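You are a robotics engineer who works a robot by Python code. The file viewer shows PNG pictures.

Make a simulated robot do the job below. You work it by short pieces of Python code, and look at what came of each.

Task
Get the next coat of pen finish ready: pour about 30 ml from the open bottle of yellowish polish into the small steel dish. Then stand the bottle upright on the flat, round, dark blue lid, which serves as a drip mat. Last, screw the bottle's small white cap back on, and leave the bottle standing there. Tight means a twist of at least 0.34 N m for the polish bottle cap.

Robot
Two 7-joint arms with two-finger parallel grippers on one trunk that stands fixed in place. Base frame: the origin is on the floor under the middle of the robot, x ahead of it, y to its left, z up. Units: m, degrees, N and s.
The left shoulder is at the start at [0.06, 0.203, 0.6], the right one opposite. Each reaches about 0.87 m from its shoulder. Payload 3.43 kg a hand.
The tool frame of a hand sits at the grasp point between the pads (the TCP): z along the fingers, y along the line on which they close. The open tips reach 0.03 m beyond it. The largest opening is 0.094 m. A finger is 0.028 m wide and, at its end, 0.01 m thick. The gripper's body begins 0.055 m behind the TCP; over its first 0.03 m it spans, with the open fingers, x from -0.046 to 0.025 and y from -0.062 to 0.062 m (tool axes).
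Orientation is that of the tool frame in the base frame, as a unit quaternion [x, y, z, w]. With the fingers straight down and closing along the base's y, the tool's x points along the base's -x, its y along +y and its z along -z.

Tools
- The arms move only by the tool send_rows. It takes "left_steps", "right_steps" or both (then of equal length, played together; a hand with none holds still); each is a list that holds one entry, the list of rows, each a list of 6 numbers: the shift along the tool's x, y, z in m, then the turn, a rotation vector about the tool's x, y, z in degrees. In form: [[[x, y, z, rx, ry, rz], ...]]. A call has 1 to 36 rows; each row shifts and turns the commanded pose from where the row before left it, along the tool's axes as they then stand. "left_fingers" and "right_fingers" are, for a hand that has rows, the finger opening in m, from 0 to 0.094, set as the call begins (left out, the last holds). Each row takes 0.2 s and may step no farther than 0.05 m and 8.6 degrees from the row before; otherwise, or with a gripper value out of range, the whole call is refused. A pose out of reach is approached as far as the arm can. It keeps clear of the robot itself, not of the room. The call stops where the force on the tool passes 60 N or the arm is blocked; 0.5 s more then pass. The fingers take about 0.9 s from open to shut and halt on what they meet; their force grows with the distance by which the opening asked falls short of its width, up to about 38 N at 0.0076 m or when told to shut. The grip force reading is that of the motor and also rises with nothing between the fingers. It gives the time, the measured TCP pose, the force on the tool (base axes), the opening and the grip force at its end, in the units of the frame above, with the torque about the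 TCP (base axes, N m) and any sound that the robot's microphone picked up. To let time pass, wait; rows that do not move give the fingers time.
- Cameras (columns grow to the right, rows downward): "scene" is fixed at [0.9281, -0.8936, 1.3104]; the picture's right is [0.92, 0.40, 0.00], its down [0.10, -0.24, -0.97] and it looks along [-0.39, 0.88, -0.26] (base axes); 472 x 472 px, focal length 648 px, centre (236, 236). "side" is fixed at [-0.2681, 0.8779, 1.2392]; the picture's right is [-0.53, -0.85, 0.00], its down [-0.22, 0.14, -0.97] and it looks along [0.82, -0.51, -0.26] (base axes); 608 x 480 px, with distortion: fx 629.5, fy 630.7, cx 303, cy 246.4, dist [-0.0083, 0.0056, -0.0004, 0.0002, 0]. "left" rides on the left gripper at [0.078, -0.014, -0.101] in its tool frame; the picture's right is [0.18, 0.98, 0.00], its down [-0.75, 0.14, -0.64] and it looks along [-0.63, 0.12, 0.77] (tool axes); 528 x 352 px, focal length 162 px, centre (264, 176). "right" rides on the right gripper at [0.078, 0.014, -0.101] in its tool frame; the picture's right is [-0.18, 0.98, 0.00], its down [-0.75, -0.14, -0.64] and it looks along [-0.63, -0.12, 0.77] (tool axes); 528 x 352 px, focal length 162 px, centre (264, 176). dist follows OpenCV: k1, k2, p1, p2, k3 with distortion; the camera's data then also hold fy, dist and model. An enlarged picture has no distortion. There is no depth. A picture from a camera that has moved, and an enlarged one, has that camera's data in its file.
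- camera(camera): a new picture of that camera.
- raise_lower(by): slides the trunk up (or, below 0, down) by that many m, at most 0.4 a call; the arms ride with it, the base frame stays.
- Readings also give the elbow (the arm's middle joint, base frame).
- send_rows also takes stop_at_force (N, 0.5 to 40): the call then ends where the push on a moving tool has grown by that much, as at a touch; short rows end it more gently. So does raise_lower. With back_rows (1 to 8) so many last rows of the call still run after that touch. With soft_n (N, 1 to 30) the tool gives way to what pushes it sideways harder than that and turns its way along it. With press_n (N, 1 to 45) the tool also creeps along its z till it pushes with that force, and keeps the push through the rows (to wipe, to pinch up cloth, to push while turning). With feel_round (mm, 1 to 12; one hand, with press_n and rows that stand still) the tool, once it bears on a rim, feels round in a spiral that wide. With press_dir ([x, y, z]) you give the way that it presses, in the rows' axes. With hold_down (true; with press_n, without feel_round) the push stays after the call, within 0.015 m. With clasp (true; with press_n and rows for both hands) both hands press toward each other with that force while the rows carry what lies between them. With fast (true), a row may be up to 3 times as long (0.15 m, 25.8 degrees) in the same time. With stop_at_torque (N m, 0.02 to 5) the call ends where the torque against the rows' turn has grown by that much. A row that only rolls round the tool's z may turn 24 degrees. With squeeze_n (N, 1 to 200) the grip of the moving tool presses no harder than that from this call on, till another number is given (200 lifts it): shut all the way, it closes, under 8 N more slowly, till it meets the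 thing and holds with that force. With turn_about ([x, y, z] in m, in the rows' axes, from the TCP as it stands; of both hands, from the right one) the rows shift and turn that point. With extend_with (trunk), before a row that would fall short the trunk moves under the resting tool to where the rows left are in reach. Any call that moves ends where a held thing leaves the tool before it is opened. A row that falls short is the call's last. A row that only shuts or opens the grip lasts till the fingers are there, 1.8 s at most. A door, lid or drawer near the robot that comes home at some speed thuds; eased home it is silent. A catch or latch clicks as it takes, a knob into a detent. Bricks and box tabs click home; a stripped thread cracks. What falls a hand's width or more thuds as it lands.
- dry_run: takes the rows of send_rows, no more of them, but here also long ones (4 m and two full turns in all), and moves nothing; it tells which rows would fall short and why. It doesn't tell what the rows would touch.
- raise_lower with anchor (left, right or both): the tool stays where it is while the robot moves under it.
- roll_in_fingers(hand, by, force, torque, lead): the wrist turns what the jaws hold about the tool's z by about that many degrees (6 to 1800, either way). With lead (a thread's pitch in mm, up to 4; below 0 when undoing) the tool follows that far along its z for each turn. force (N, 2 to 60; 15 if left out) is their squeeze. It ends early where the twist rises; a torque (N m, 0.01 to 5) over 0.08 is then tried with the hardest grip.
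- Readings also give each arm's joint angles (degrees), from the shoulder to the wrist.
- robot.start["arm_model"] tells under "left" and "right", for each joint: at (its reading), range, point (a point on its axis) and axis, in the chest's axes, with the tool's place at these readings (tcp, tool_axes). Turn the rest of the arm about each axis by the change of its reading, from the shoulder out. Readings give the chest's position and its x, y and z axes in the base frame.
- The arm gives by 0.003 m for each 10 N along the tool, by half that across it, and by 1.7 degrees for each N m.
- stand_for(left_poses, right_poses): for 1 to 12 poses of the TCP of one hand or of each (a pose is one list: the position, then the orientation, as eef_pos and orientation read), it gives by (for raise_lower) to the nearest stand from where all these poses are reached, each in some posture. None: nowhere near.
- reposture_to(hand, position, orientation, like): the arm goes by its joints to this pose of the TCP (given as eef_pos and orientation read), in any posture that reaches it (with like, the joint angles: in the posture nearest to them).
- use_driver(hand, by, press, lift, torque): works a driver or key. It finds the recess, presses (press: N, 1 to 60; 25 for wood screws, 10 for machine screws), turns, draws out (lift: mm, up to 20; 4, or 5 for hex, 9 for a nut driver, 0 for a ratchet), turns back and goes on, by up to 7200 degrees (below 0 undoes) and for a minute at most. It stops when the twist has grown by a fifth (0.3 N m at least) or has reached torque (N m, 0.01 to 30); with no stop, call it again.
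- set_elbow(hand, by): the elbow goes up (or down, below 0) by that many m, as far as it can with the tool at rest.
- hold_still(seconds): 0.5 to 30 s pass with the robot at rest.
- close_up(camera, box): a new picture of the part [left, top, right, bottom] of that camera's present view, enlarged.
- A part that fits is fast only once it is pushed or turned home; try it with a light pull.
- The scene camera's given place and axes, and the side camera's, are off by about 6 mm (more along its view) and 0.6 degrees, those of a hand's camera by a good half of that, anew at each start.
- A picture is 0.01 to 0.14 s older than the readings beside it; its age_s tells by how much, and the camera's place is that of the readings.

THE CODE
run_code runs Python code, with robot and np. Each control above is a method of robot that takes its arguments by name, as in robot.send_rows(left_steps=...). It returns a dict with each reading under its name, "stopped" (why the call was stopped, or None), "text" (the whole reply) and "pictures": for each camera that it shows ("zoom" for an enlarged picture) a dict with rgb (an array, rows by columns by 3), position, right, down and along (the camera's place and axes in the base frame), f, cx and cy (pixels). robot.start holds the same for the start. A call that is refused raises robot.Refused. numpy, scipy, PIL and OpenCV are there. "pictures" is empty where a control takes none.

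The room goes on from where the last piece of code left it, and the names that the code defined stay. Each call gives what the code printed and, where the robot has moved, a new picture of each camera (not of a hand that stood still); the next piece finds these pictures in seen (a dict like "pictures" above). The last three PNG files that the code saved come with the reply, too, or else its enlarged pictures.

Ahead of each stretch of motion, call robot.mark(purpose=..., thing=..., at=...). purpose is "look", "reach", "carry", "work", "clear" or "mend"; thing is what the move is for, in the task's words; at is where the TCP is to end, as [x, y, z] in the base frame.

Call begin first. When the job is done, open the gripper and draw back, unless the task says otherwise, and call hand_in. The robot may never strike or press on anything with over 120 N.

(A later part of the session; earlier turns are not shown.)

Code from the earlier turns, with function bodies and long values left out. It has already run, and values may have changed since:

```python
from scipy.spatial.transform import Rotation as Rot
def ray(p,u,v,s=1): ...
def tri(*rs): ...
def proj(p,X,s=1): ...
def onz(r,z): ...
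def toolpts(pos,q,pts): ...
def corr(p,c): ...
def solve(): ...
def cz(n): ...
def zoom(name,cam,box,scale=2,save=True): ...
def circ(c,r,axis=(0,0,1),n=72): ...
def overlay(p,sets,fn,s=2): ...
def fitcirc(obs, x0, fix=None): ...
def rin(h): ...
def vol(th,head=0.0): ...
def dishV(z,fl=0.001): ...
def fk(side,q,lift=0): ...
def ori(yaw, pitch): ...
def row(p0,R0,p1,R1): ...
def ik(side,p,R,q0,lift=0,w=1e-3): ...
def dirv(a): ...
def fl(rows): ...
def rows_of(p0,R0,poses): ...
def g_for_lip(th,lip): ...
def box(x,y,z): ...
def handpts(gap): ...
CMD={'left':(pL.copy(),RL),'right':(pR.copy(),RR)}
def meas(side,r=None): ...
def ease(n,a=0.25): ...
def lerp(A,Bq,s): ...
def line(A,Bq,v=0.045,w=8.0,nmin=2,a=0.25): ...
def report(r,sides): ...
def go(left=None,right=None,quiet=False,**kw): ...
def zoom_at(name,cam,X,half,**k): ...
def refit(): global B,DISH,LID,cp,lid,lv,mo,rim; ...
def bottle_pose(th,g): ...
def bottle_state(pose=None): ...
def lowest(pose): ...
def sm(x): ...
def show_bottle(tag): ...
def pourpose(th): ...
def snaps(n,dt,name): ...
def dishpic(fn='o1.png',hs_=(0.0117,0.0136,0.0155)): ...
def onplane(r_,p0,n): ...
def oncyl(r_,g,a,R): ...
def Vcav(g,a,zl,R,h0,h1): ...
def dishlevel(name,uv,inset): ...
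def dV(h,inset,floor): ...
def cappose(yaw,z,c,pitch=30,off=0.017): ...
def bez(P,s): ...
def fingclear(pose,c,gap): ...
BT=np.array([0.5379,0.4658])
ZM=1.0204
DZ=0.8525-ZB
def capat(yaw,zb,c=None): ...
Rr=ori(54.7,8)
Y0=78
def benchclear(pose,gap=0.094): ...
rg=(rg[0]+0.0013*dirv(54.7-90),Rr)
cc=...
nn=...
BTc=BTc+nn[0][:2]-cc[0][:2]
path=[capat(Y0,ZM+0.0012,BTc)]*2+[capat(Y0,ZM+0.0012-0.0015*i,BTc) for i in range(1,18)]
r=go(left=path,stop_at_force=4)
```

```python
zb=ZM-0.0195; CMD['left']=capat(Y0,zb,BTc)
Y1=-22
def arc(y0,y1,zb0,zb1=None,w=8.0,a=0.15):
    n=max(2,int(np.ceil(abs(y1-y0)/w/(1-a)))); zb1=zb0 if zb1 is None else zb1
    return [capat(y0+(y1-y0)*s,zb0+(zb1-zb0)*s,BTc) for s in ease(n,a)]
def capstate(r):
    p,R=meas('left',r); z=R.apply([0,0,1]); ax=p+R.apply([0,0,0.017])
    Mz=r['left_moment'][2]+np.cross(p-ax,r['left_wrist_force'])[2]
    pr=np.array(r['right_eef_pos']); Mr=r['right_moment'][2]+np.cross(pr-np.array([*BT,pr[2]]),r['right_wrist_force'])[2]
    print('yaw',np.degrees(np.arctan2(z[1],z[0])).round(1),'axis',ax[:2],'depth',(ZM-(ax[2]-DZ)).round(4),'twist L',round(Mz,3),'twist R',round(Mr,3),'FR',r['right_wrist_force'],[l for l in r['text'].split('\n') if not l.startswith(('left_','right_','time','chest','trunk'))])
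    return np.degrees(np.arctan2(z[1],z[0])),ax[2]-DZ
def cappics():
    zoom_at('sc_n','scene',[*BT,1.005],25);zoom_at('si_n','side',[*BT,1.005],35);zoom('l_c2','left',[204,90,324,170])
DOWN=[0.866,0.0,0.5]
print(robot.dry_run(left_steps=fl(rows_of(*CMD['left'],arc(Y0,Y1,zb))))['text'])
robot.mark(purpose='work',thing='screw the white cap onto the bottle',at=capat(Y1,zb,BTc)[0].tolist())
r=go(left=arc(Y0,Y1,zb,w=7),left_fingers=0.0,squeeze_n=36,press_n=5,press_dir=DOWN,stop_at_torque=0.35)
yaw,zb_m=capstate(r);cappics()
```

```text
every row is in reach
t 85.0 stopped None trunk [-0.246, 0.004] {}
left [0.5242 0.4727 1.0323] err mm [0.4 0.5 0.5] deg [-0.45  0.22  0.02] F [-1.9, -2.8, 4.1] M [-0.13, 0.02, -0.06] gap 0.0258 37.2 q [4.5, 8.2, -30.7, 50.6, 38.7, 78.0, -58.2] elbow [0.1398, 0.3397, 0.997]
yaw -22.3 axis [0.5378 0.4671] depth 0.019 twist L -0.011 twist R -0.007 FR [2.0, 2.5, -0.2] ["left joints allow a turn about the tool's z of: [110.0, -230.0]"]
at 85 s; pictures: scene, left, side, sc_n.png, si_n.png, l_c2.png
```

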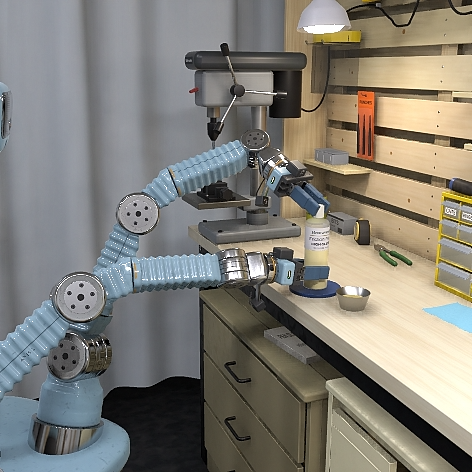

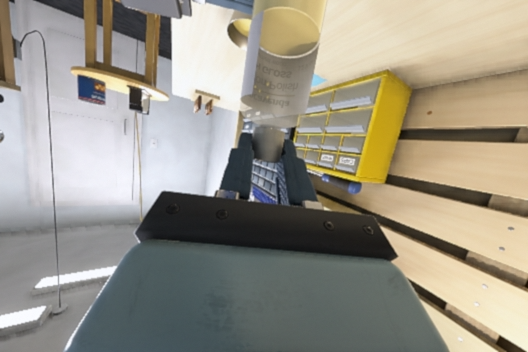

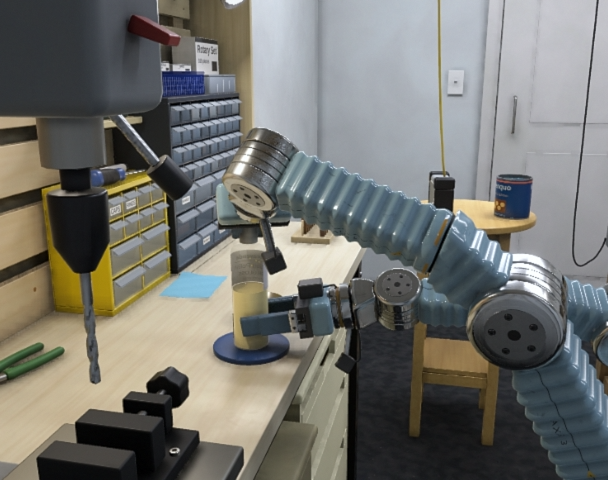

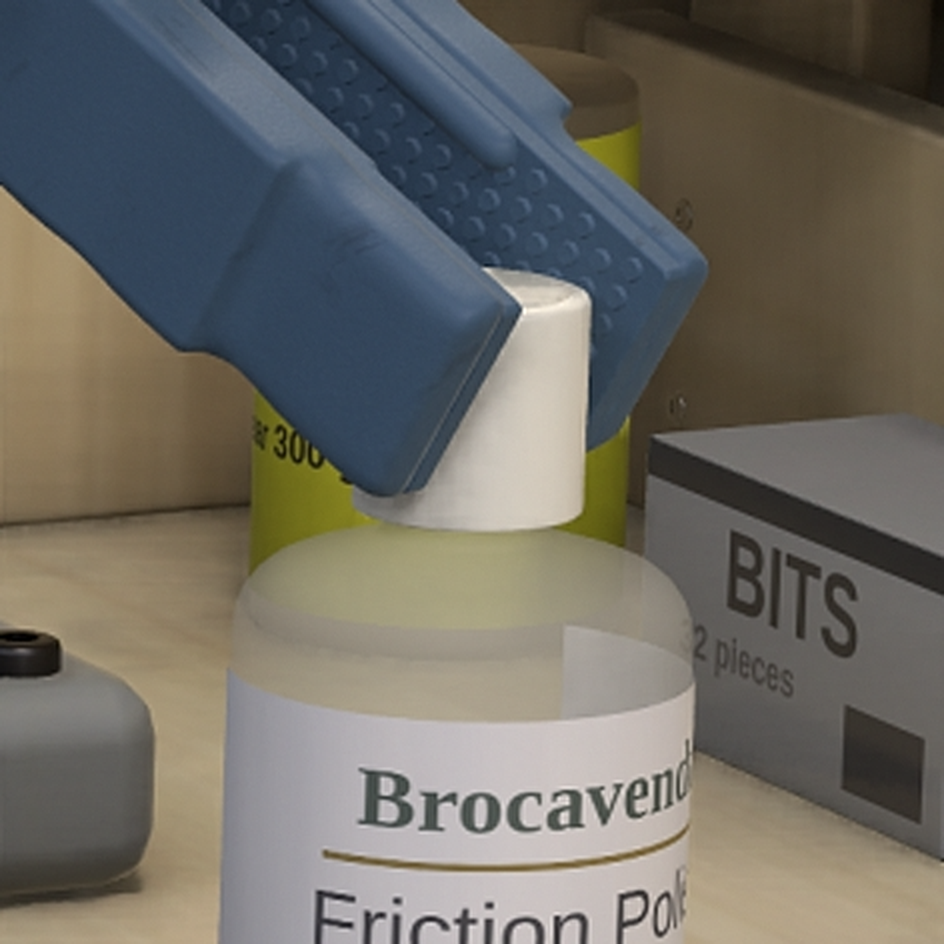

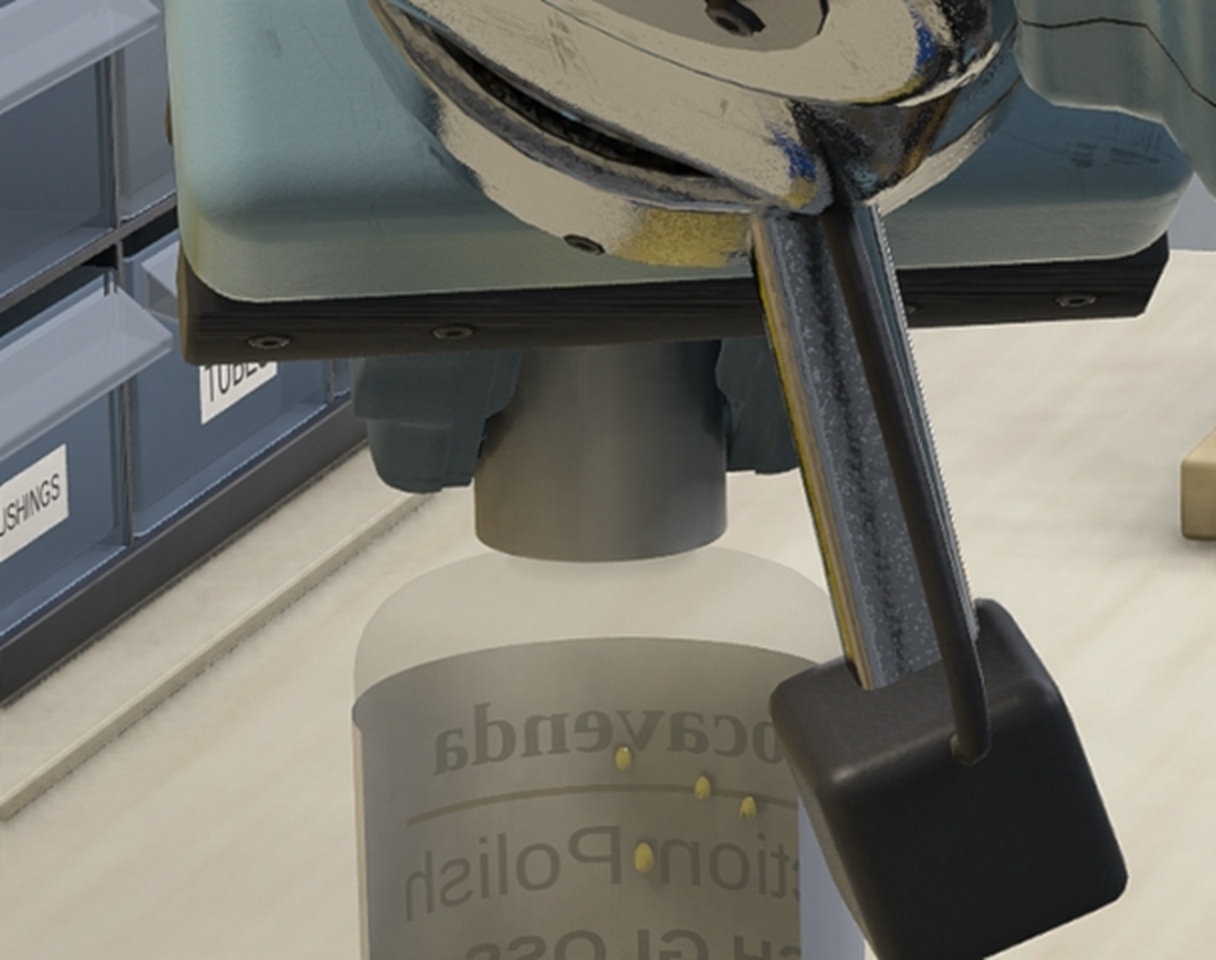

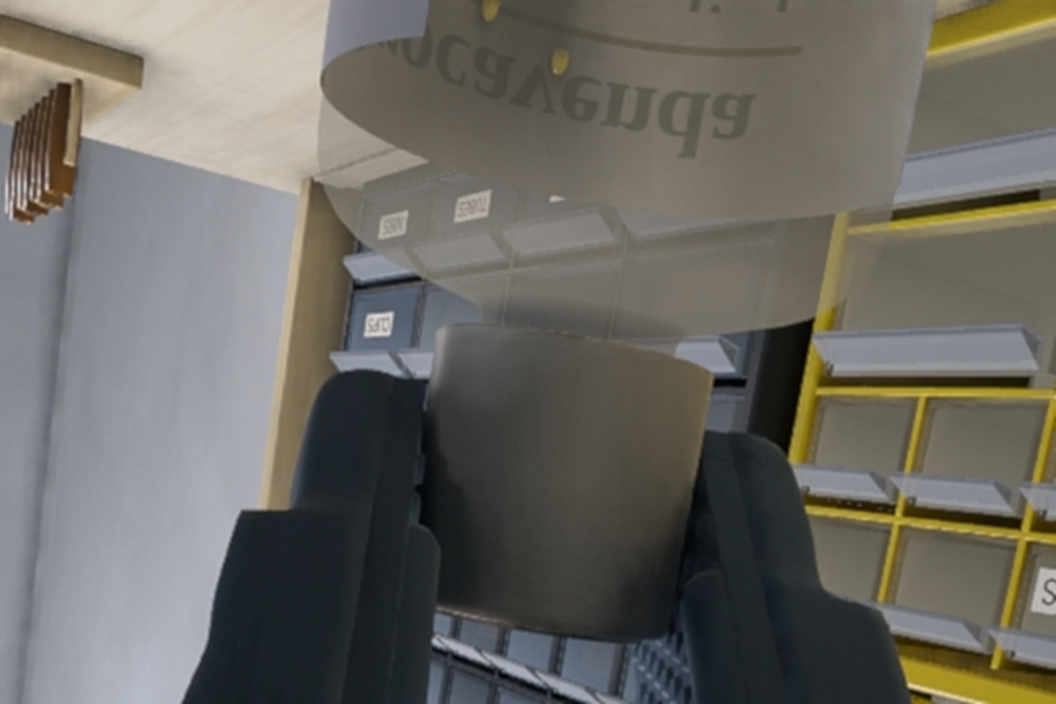

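```python
def back(y_from,y_to):
    global zb
    r=go(left=[CMD['left']],left_fingers=0.042,quiet=True)
    r=go(left=arc(y_from,y_to,zb,zb+0.001,w=8.4,a=0.12),quiet=True); zb+=0.001
    assert r['stopped'] is None, r['text']
    r=go(left=[CMD['left']],left_fingers=0.0);capstate(r)
    assert r['left_gripper_force']>20 and r['left_finger_gap']<0.028
back(Y1,Y0)
r=go(left=arc(Y0,Y1,zb,w=7),press_n=5,press_dir=DOWN,stop_at_torque=0.35)
yaw,zb_m=capstate(r);cappics()
```

```text
t 91.2 stopped None trunk [-0.246, 0.004] {}
left [0.5349 0.4511 1.0303] err mm [ 0.6 -1.2 -2.5] deg [-0.26  0.06 -0.08] F [-0.1, 0.4, 0.4] M [-0.01, 0.04, 0.05] gap 0.0259 38.1 q [-15.9, 19.3, -6.6, 52.5, -78.0, 92.8, 68.1] elbow [0.2069, 0.278, 0.9975]
yaw 77.9 axis [0.538  0.4655] depth 0.0211 twist L 0.047 twist R 0.006 FR [0.4, -0.9, 0.1] ["left joints allow a turn about the tool's z of: [240.0, -100.0]"]
t 95.2 stopped None trunk [-0.246, 0.004] {}
left [0.5241 0.4717 1.0297] err mm [ 0.3 -0.5 -3.1] deg [-0.27  0.03 -0.12] F [-1.6, -0.8, 3.2] M [0.05, 0.17, -0.02] gap 0.0255 37.9 q [4.5, 8.0, -30.5, 51.1, 38.6, 77.7, -58.6] elbow [0.1403, 0.3408, 0.9976]
yaw -22.3 axis [0.5377 0.4661] depth 0.0216 twist L -0.0 twist R -0.011 FR [-0.1, 1.7, 1.3] ["left joints allow a turn about the tool's z of: [110.0, -230.0]"]
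at 95 s; pictures: scene, side, sc_n.png, si_n.png, l_c2.png
```

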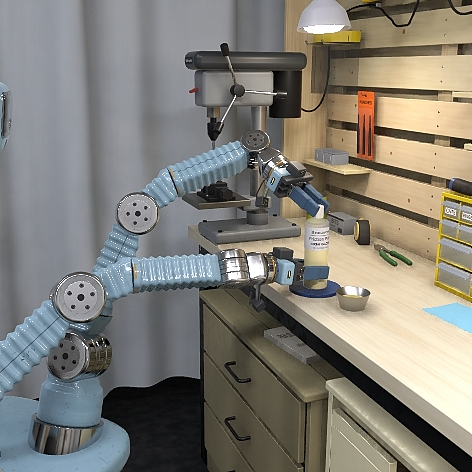

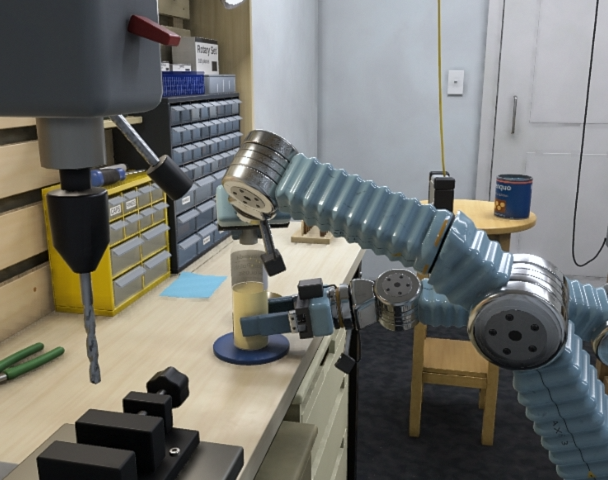

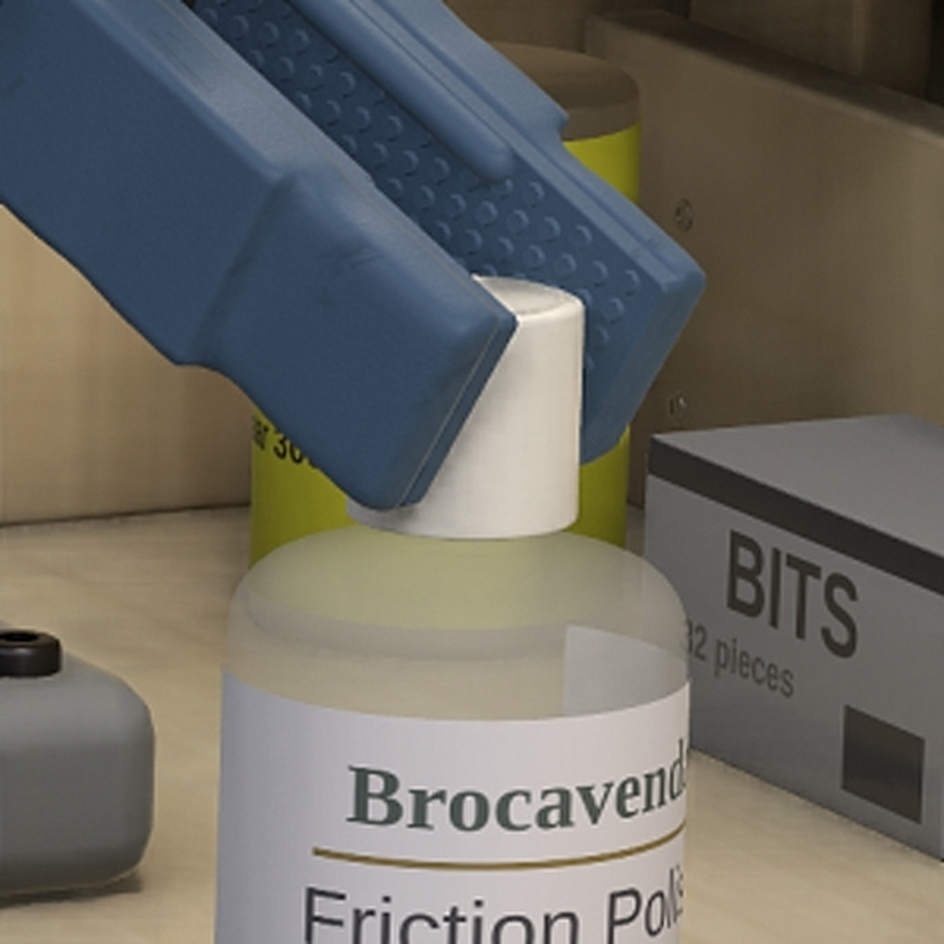

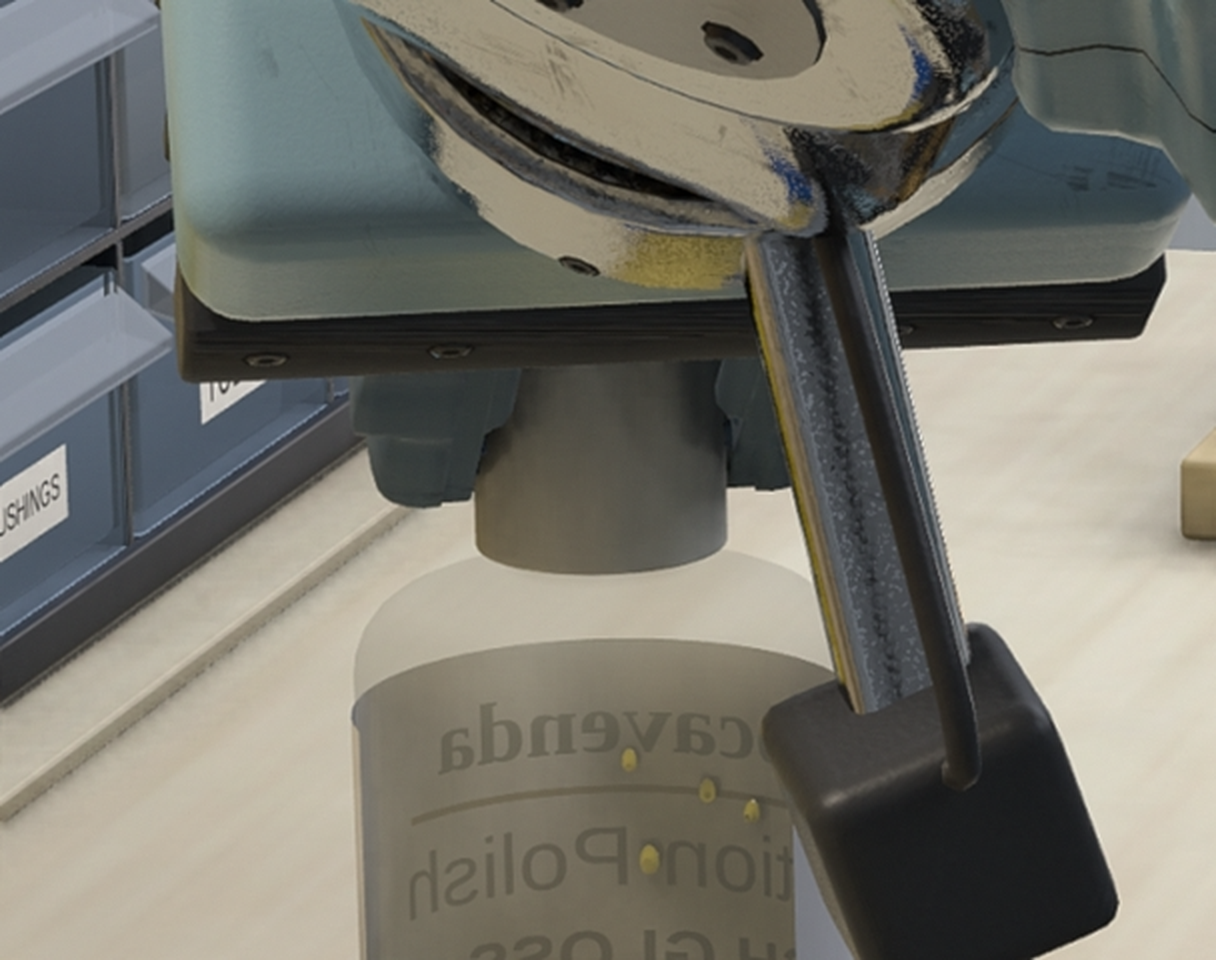

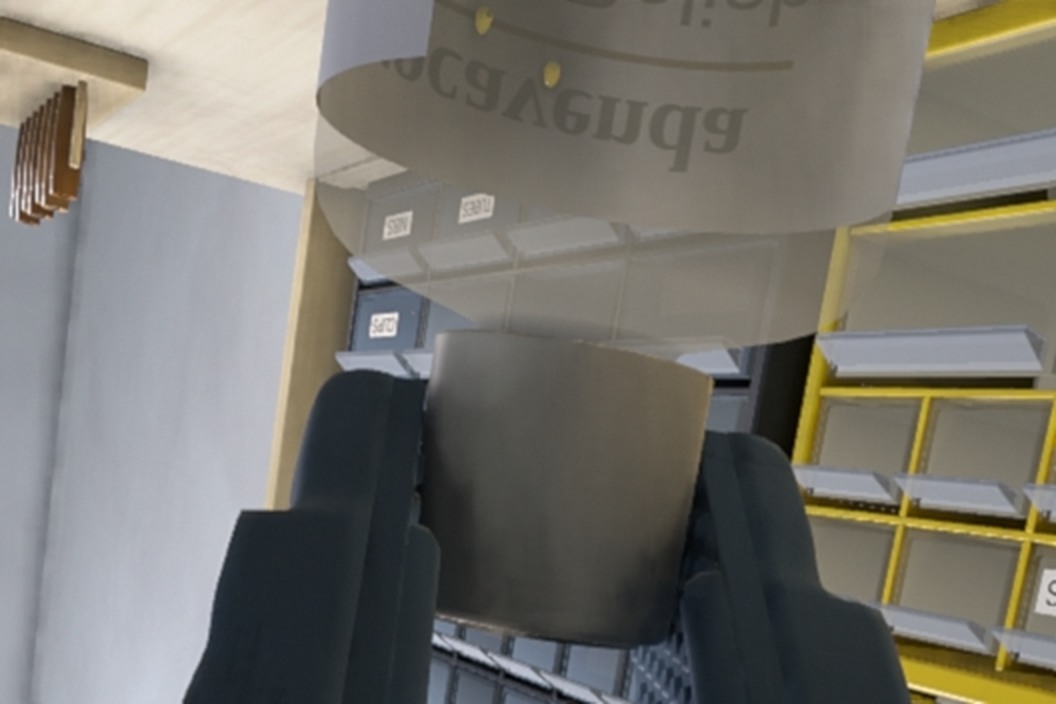

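```python
back(Y1,Y0)
r=go(left=arc(Y0,Y1,zb,w=5),press_n=4,press_dir=DOWN,stop_at_torque=0.2)
yaw,zb_m=capstate(r);cappics()
```

```text
t 102.1 stopped None trunk [-0.246, 0.004] {}
left [0.5361 0.4521 1.029 ] err mm [ 1.8 -0.2 -4.8] deg [-0.06 -0.03 -0.11] F [0.1, 1.1, 0.1] M [-0.02, 0.03, 0.0] gap 0.0257 38.0 q [-15.3, 18.9, -5.8, 53.6, -78.4, 92.5, 68.9] elbow [0.2004, 0.2789, 0.9982]
yaw 77.9 axis [0.5392 0.4665] depth 0.0223 twist L -0.002 twist R -0.014 FR [1.5, 0.6, -0.7] ["left joints allow a turn about the tool's z of: [240.0, -100.0]"]
t 105.7 stopped stopped in row 15 (left hand): the torque grew by the amount asked; the commanded pose is now the measured one trunk [-0.246, 0.004] {}
left [0.523  0.4619 1.0285] err mm [0. 0. 0.] deg [0. 0. 0.] F [1.6, 2.6, 0.8] M [0.11, -0.09, -0.25] gap 0.0257 37.7 q [-6.8, -6.4, -10.7, 77.1, -32.5, 46.2, 11.3] elbow [0.0566, 0.327, 1.0108]
yaw 19.1 axis [0.537  0.4668] depth 0.0227 twist L -0.279 twist R 0.286 FR [-1.7, -4.2, -0.1] ["left joints allow a turn about the tool's z of: [180.0, -160.0]", 'stopped in row 15 (left hand): the torque grew by the amount asked; the commanded pose is now the measured one']
at 106 s; pictures: scene, left, side, sc_n.png, si_n.png, l_c2.png
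```

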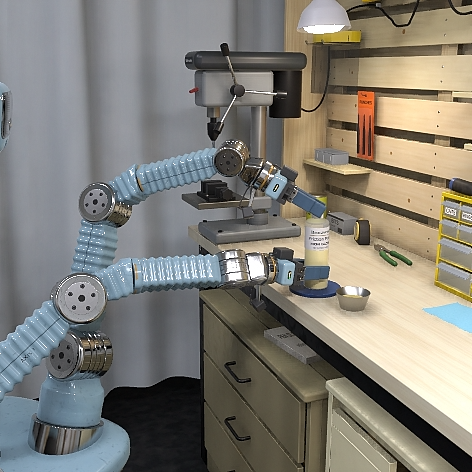

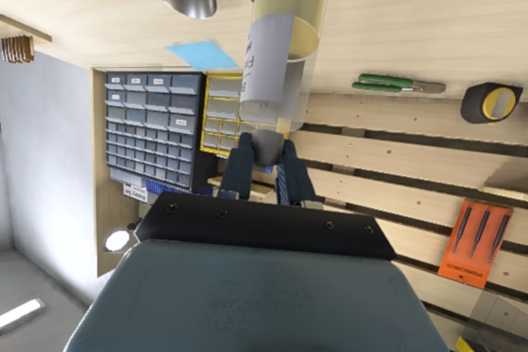

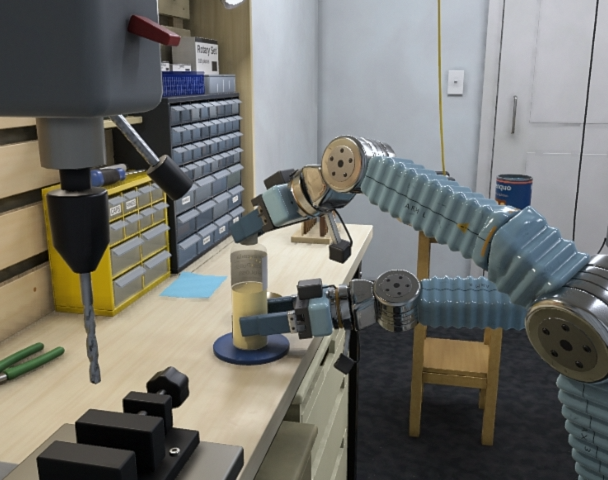

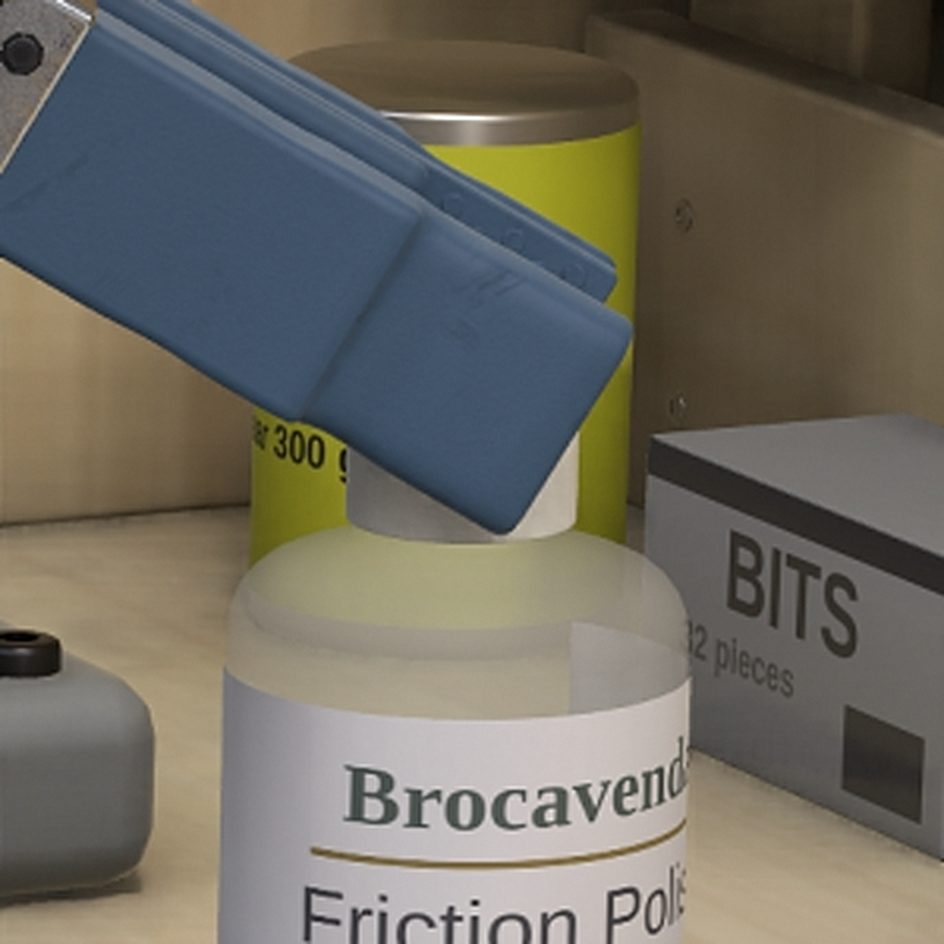

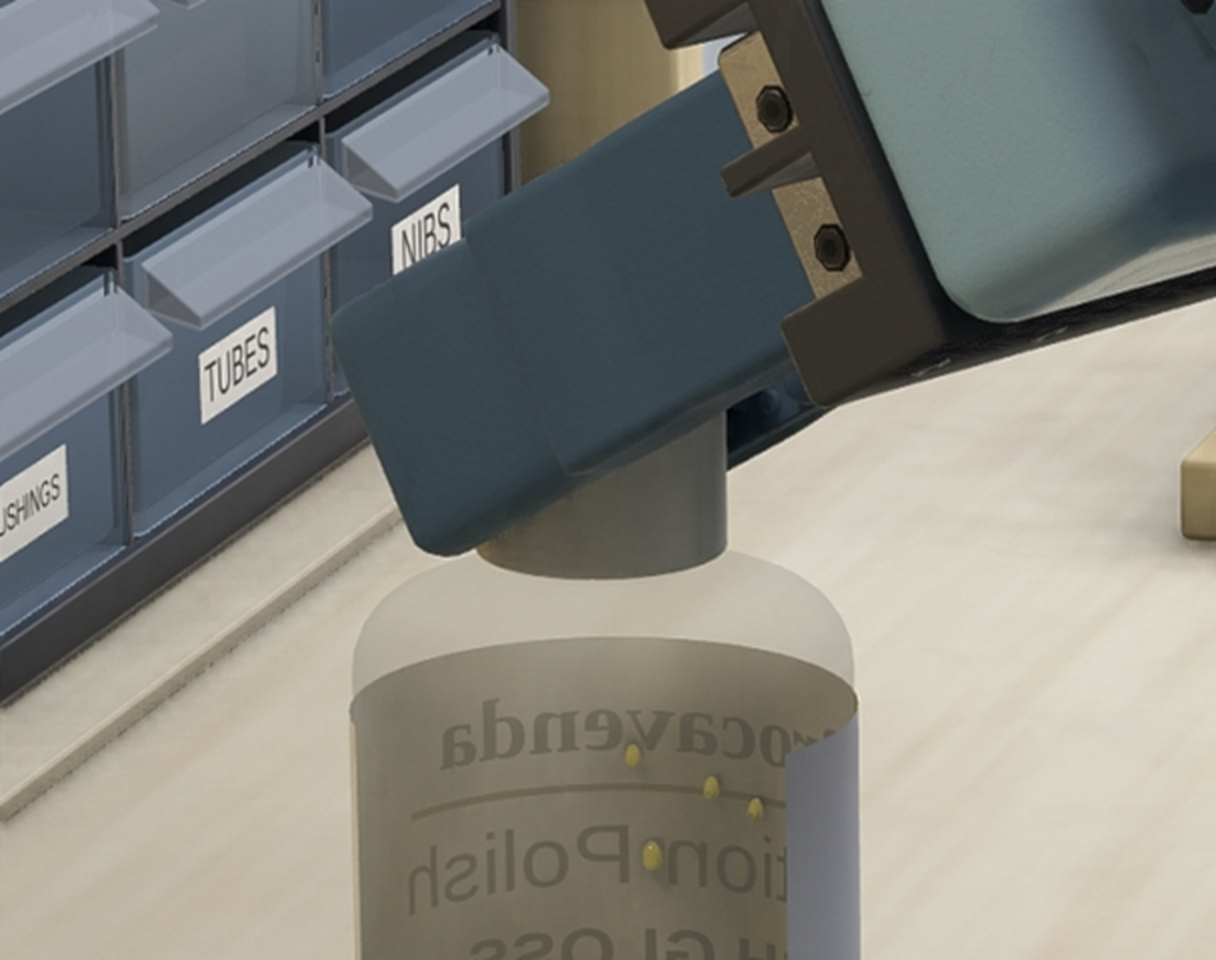

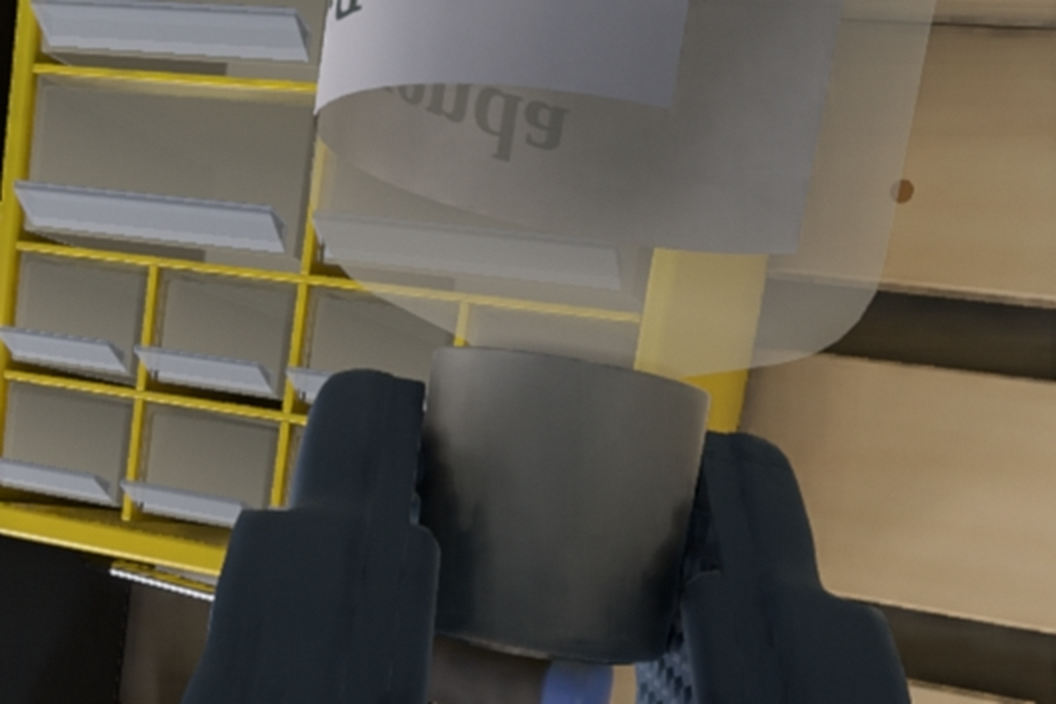

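```python
def turn_more(total,step):
    p,R=CMD['left']; ax=p+R.apply([0,0,0.017]); out=[]
    for a_ in np.arange(step,total+1e-6,step):
        Q=Rot.from_euler('z',-a_,degrees=True); out.append((ax+Q.apply(p-ax)-[0,0,a_*1e-5],Q*R))
    return out
r=go(left=turn_more(18,1.2),stop_at_torque=0.17)
yaw,zb_m=capstate(r);cappics()
```

```text
t 106.7 stopped stopped in row 4 (left hand): the torque grew by the amount asked; the commanded pose is now the measured one trunk [-0.246, 0.004] {}
left [0.5226 0.4622 1.0283] err mm [0. 0. 0.] deg [0. 0. 0.] F [1.0, 1.1, 0.5] M [0.03, -0.08, -0.01] gap 0.0257 38.4 q [-6.9, -6.5, -11.5, 76.8, -30.0, 46.1, 8.8] elbow [0.0566, 0.327, 1.0108]
yaw 18.1 axis [0.5367 0.4668] depth 0.0229 twist L -0.021 twist R 0.013 FR [-0.8, -1.2, -0.2] ["left joints allow a turn about the tool's z of: [180.0, -160.0]", 'stopped in row 4 (left hand): the torque grew by the amount asked; the commanded pose is now the measured one']
at 107 s; pictures: scene, side, sc_n.png, si_n.png, l_c2.png
```

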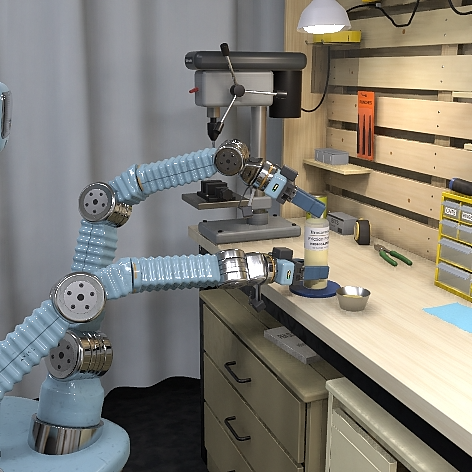

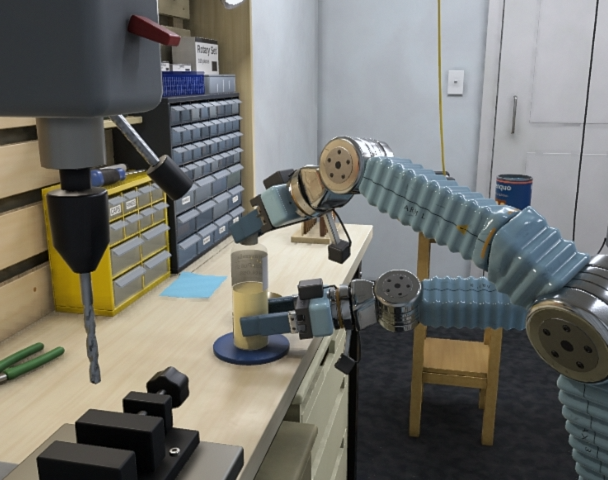

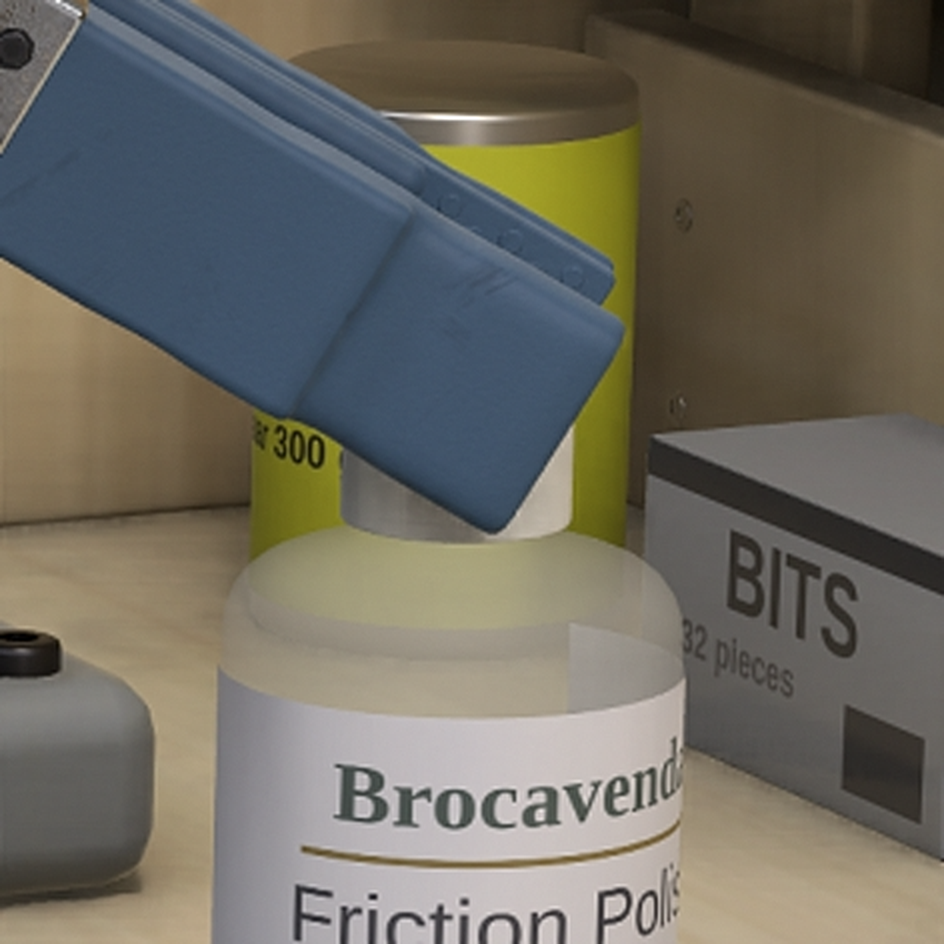

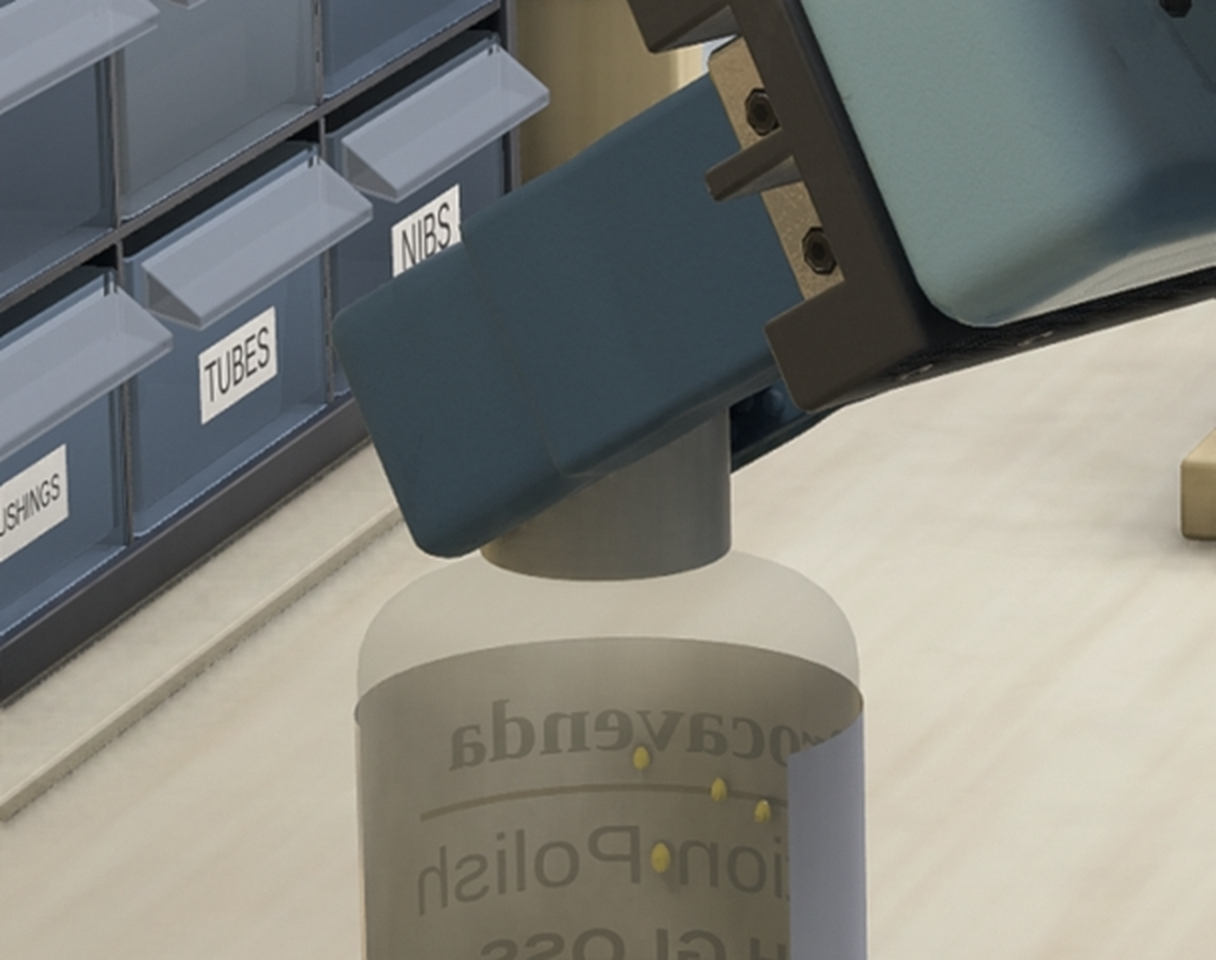

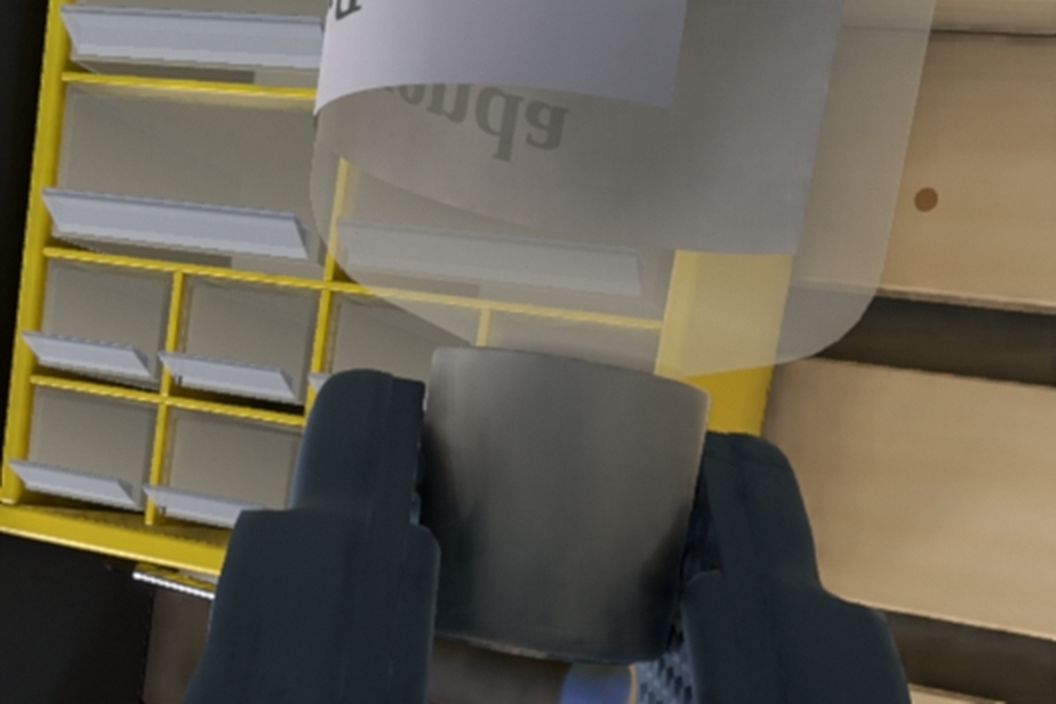

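```python
r=go(left=turn_more(30,1.0),stop_at_torque=0.46)
yaw,zb_m=capstate(r);cappics()
```

```text
t 110.7 stopped stopped in row 12 (left hand): the torque grew by the amount asked; the commanded pose is now the measured one trunk [-0.246, 0.004] {}
left [0.5216 0.4661 1.0275] err mm [0. 0. 0.] deg [0. 0. 0.] F [-0.7, 1.1, 0.6] M [0.03, 0.05, -0.02] gap 0.0257 38.4 q [-7.9, -6.0, -17.5, 73.9, -12.4, 47.0, -10.7] elbow [0.0582, 0.3297, 1.0119]
yaw 8.7 axis [0.5362 0.4683] depth 0.0238 twist L -0.038 twist R 0.015 FR [-0.6, -0.3, 0.3] ["left joints allow a turn about the tool's z of: [160.0, -180.0]", 'stopped in row 12 (left hand): the torque grew by the amount asked; the commanded pose is now the measured one']
at 111 s; pictures: scene, left, side, sc_n.png, si_n.png, l_c2.png
```

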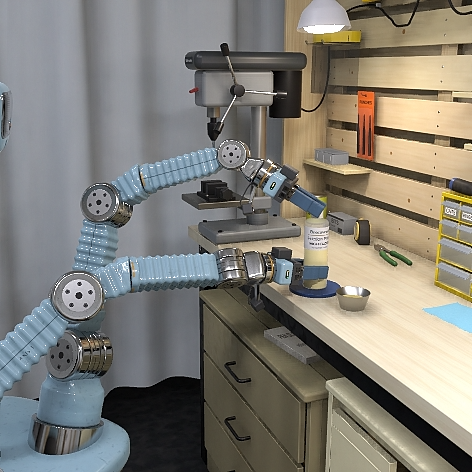

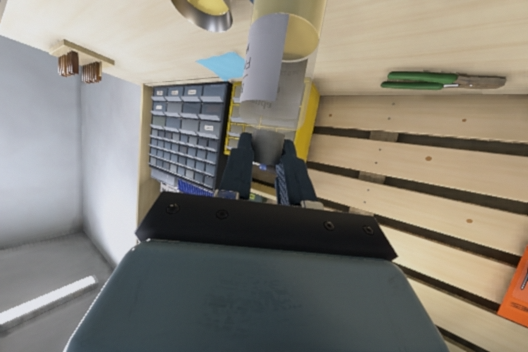

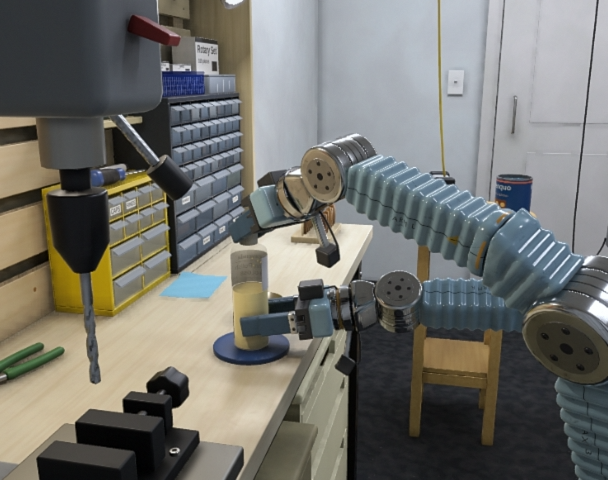

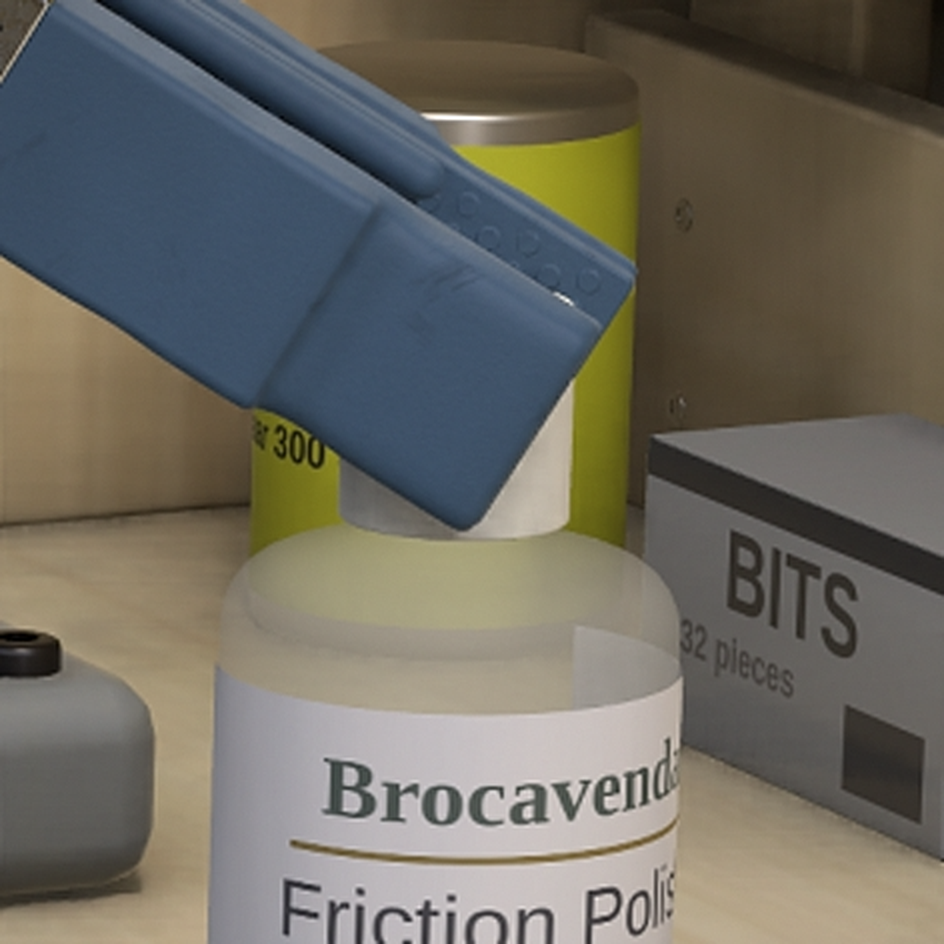

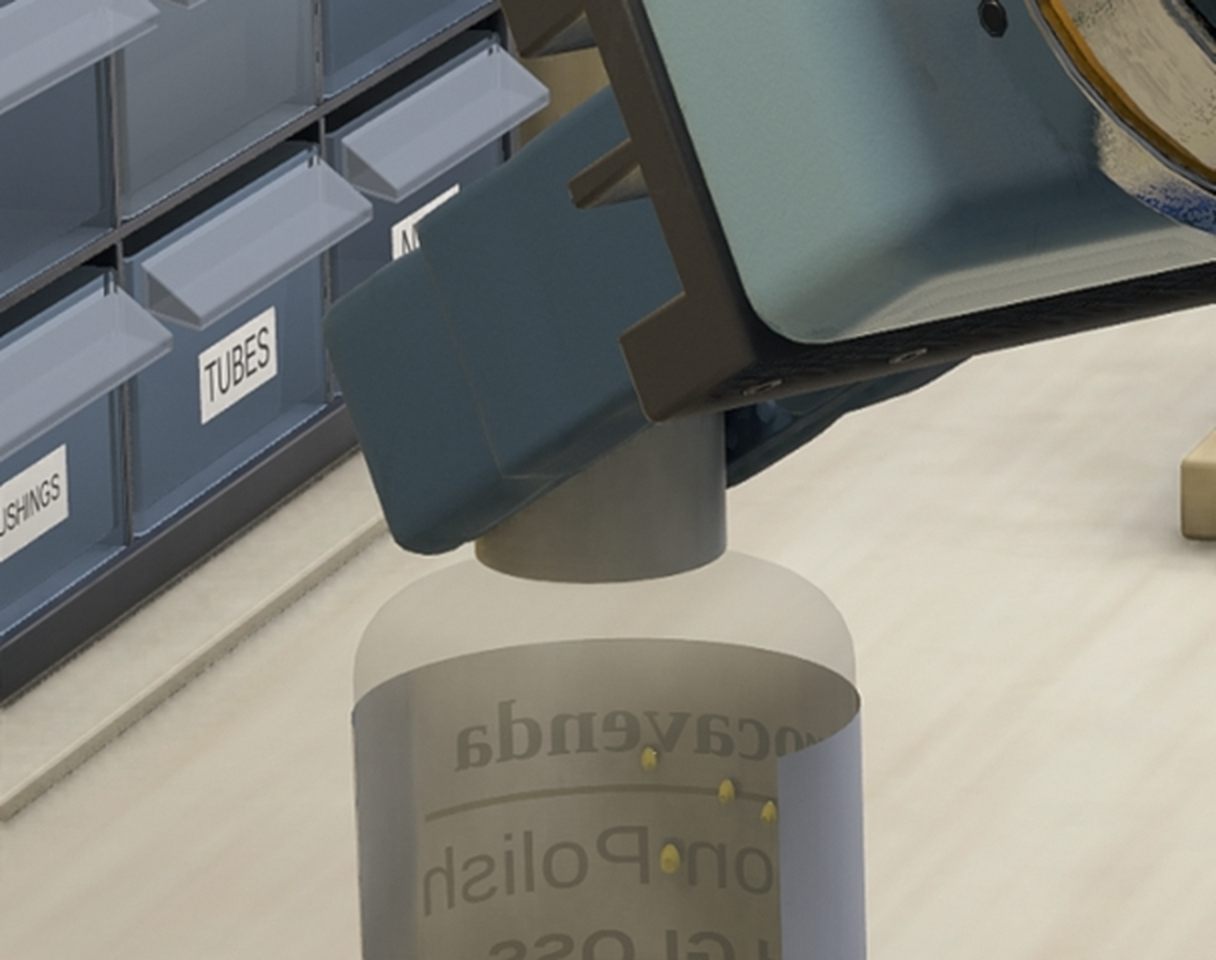

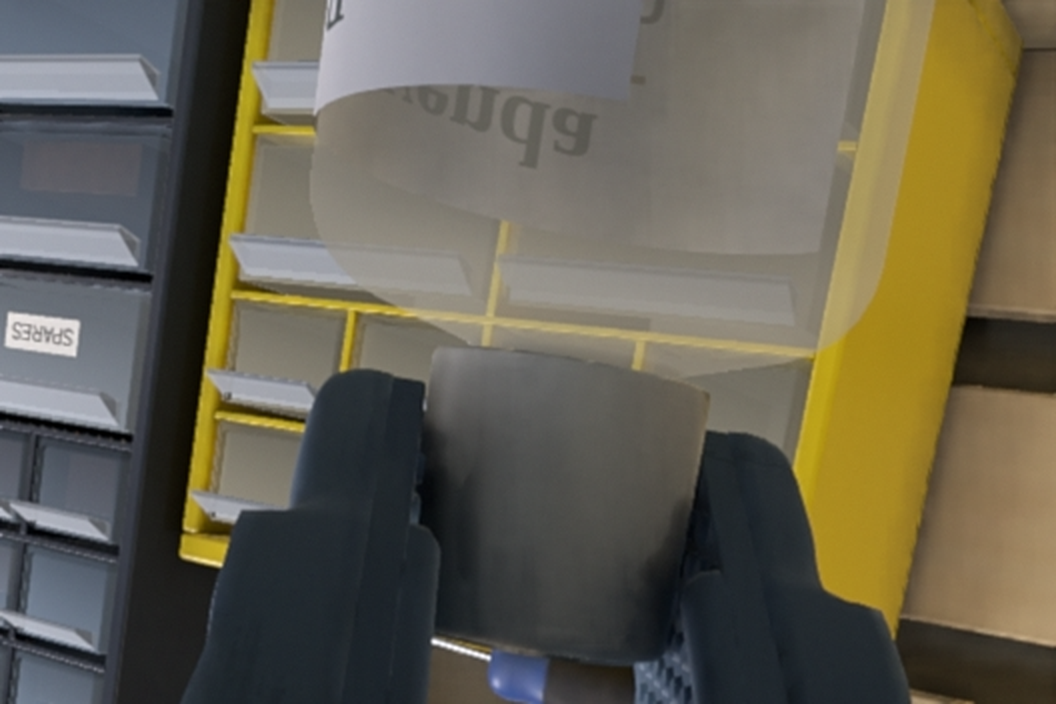

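```python
ps=turn_more(3,1.0)
r=go(left=ps+[ps[-1]])
yaw,zb_m=capstate(r)
zoom('l_c2','left',[204,90,324,170])
```

```text
t 111.5 stopped None trunk [-0.246, 0.004] {}
left [0.5214 0.4657 1.0277] err mm [-0.1 -1.2  0.2] deg [-0.47 -0.18  0.86] F [-1.8, -2.9, 0.3] M [-0.21, 0.17, 0.54] gap 0.0257 37.7 q [-8.0, -5.7, -19.0, 73.2, -7.9, 47.7, -15.0] elbow [0.0613, 0.333, 1.0129]
yaw 6.2 axis [0.5361 0.4673] depth 0.0235 twist L 0.58 twist R -0.554 FR [0.2, 2.0, 4.2] ["left joints allow a turn about the tool's z of: [150.0, -190.0]"]
at 112 s; pictures: scene, side, l_c2.png
```

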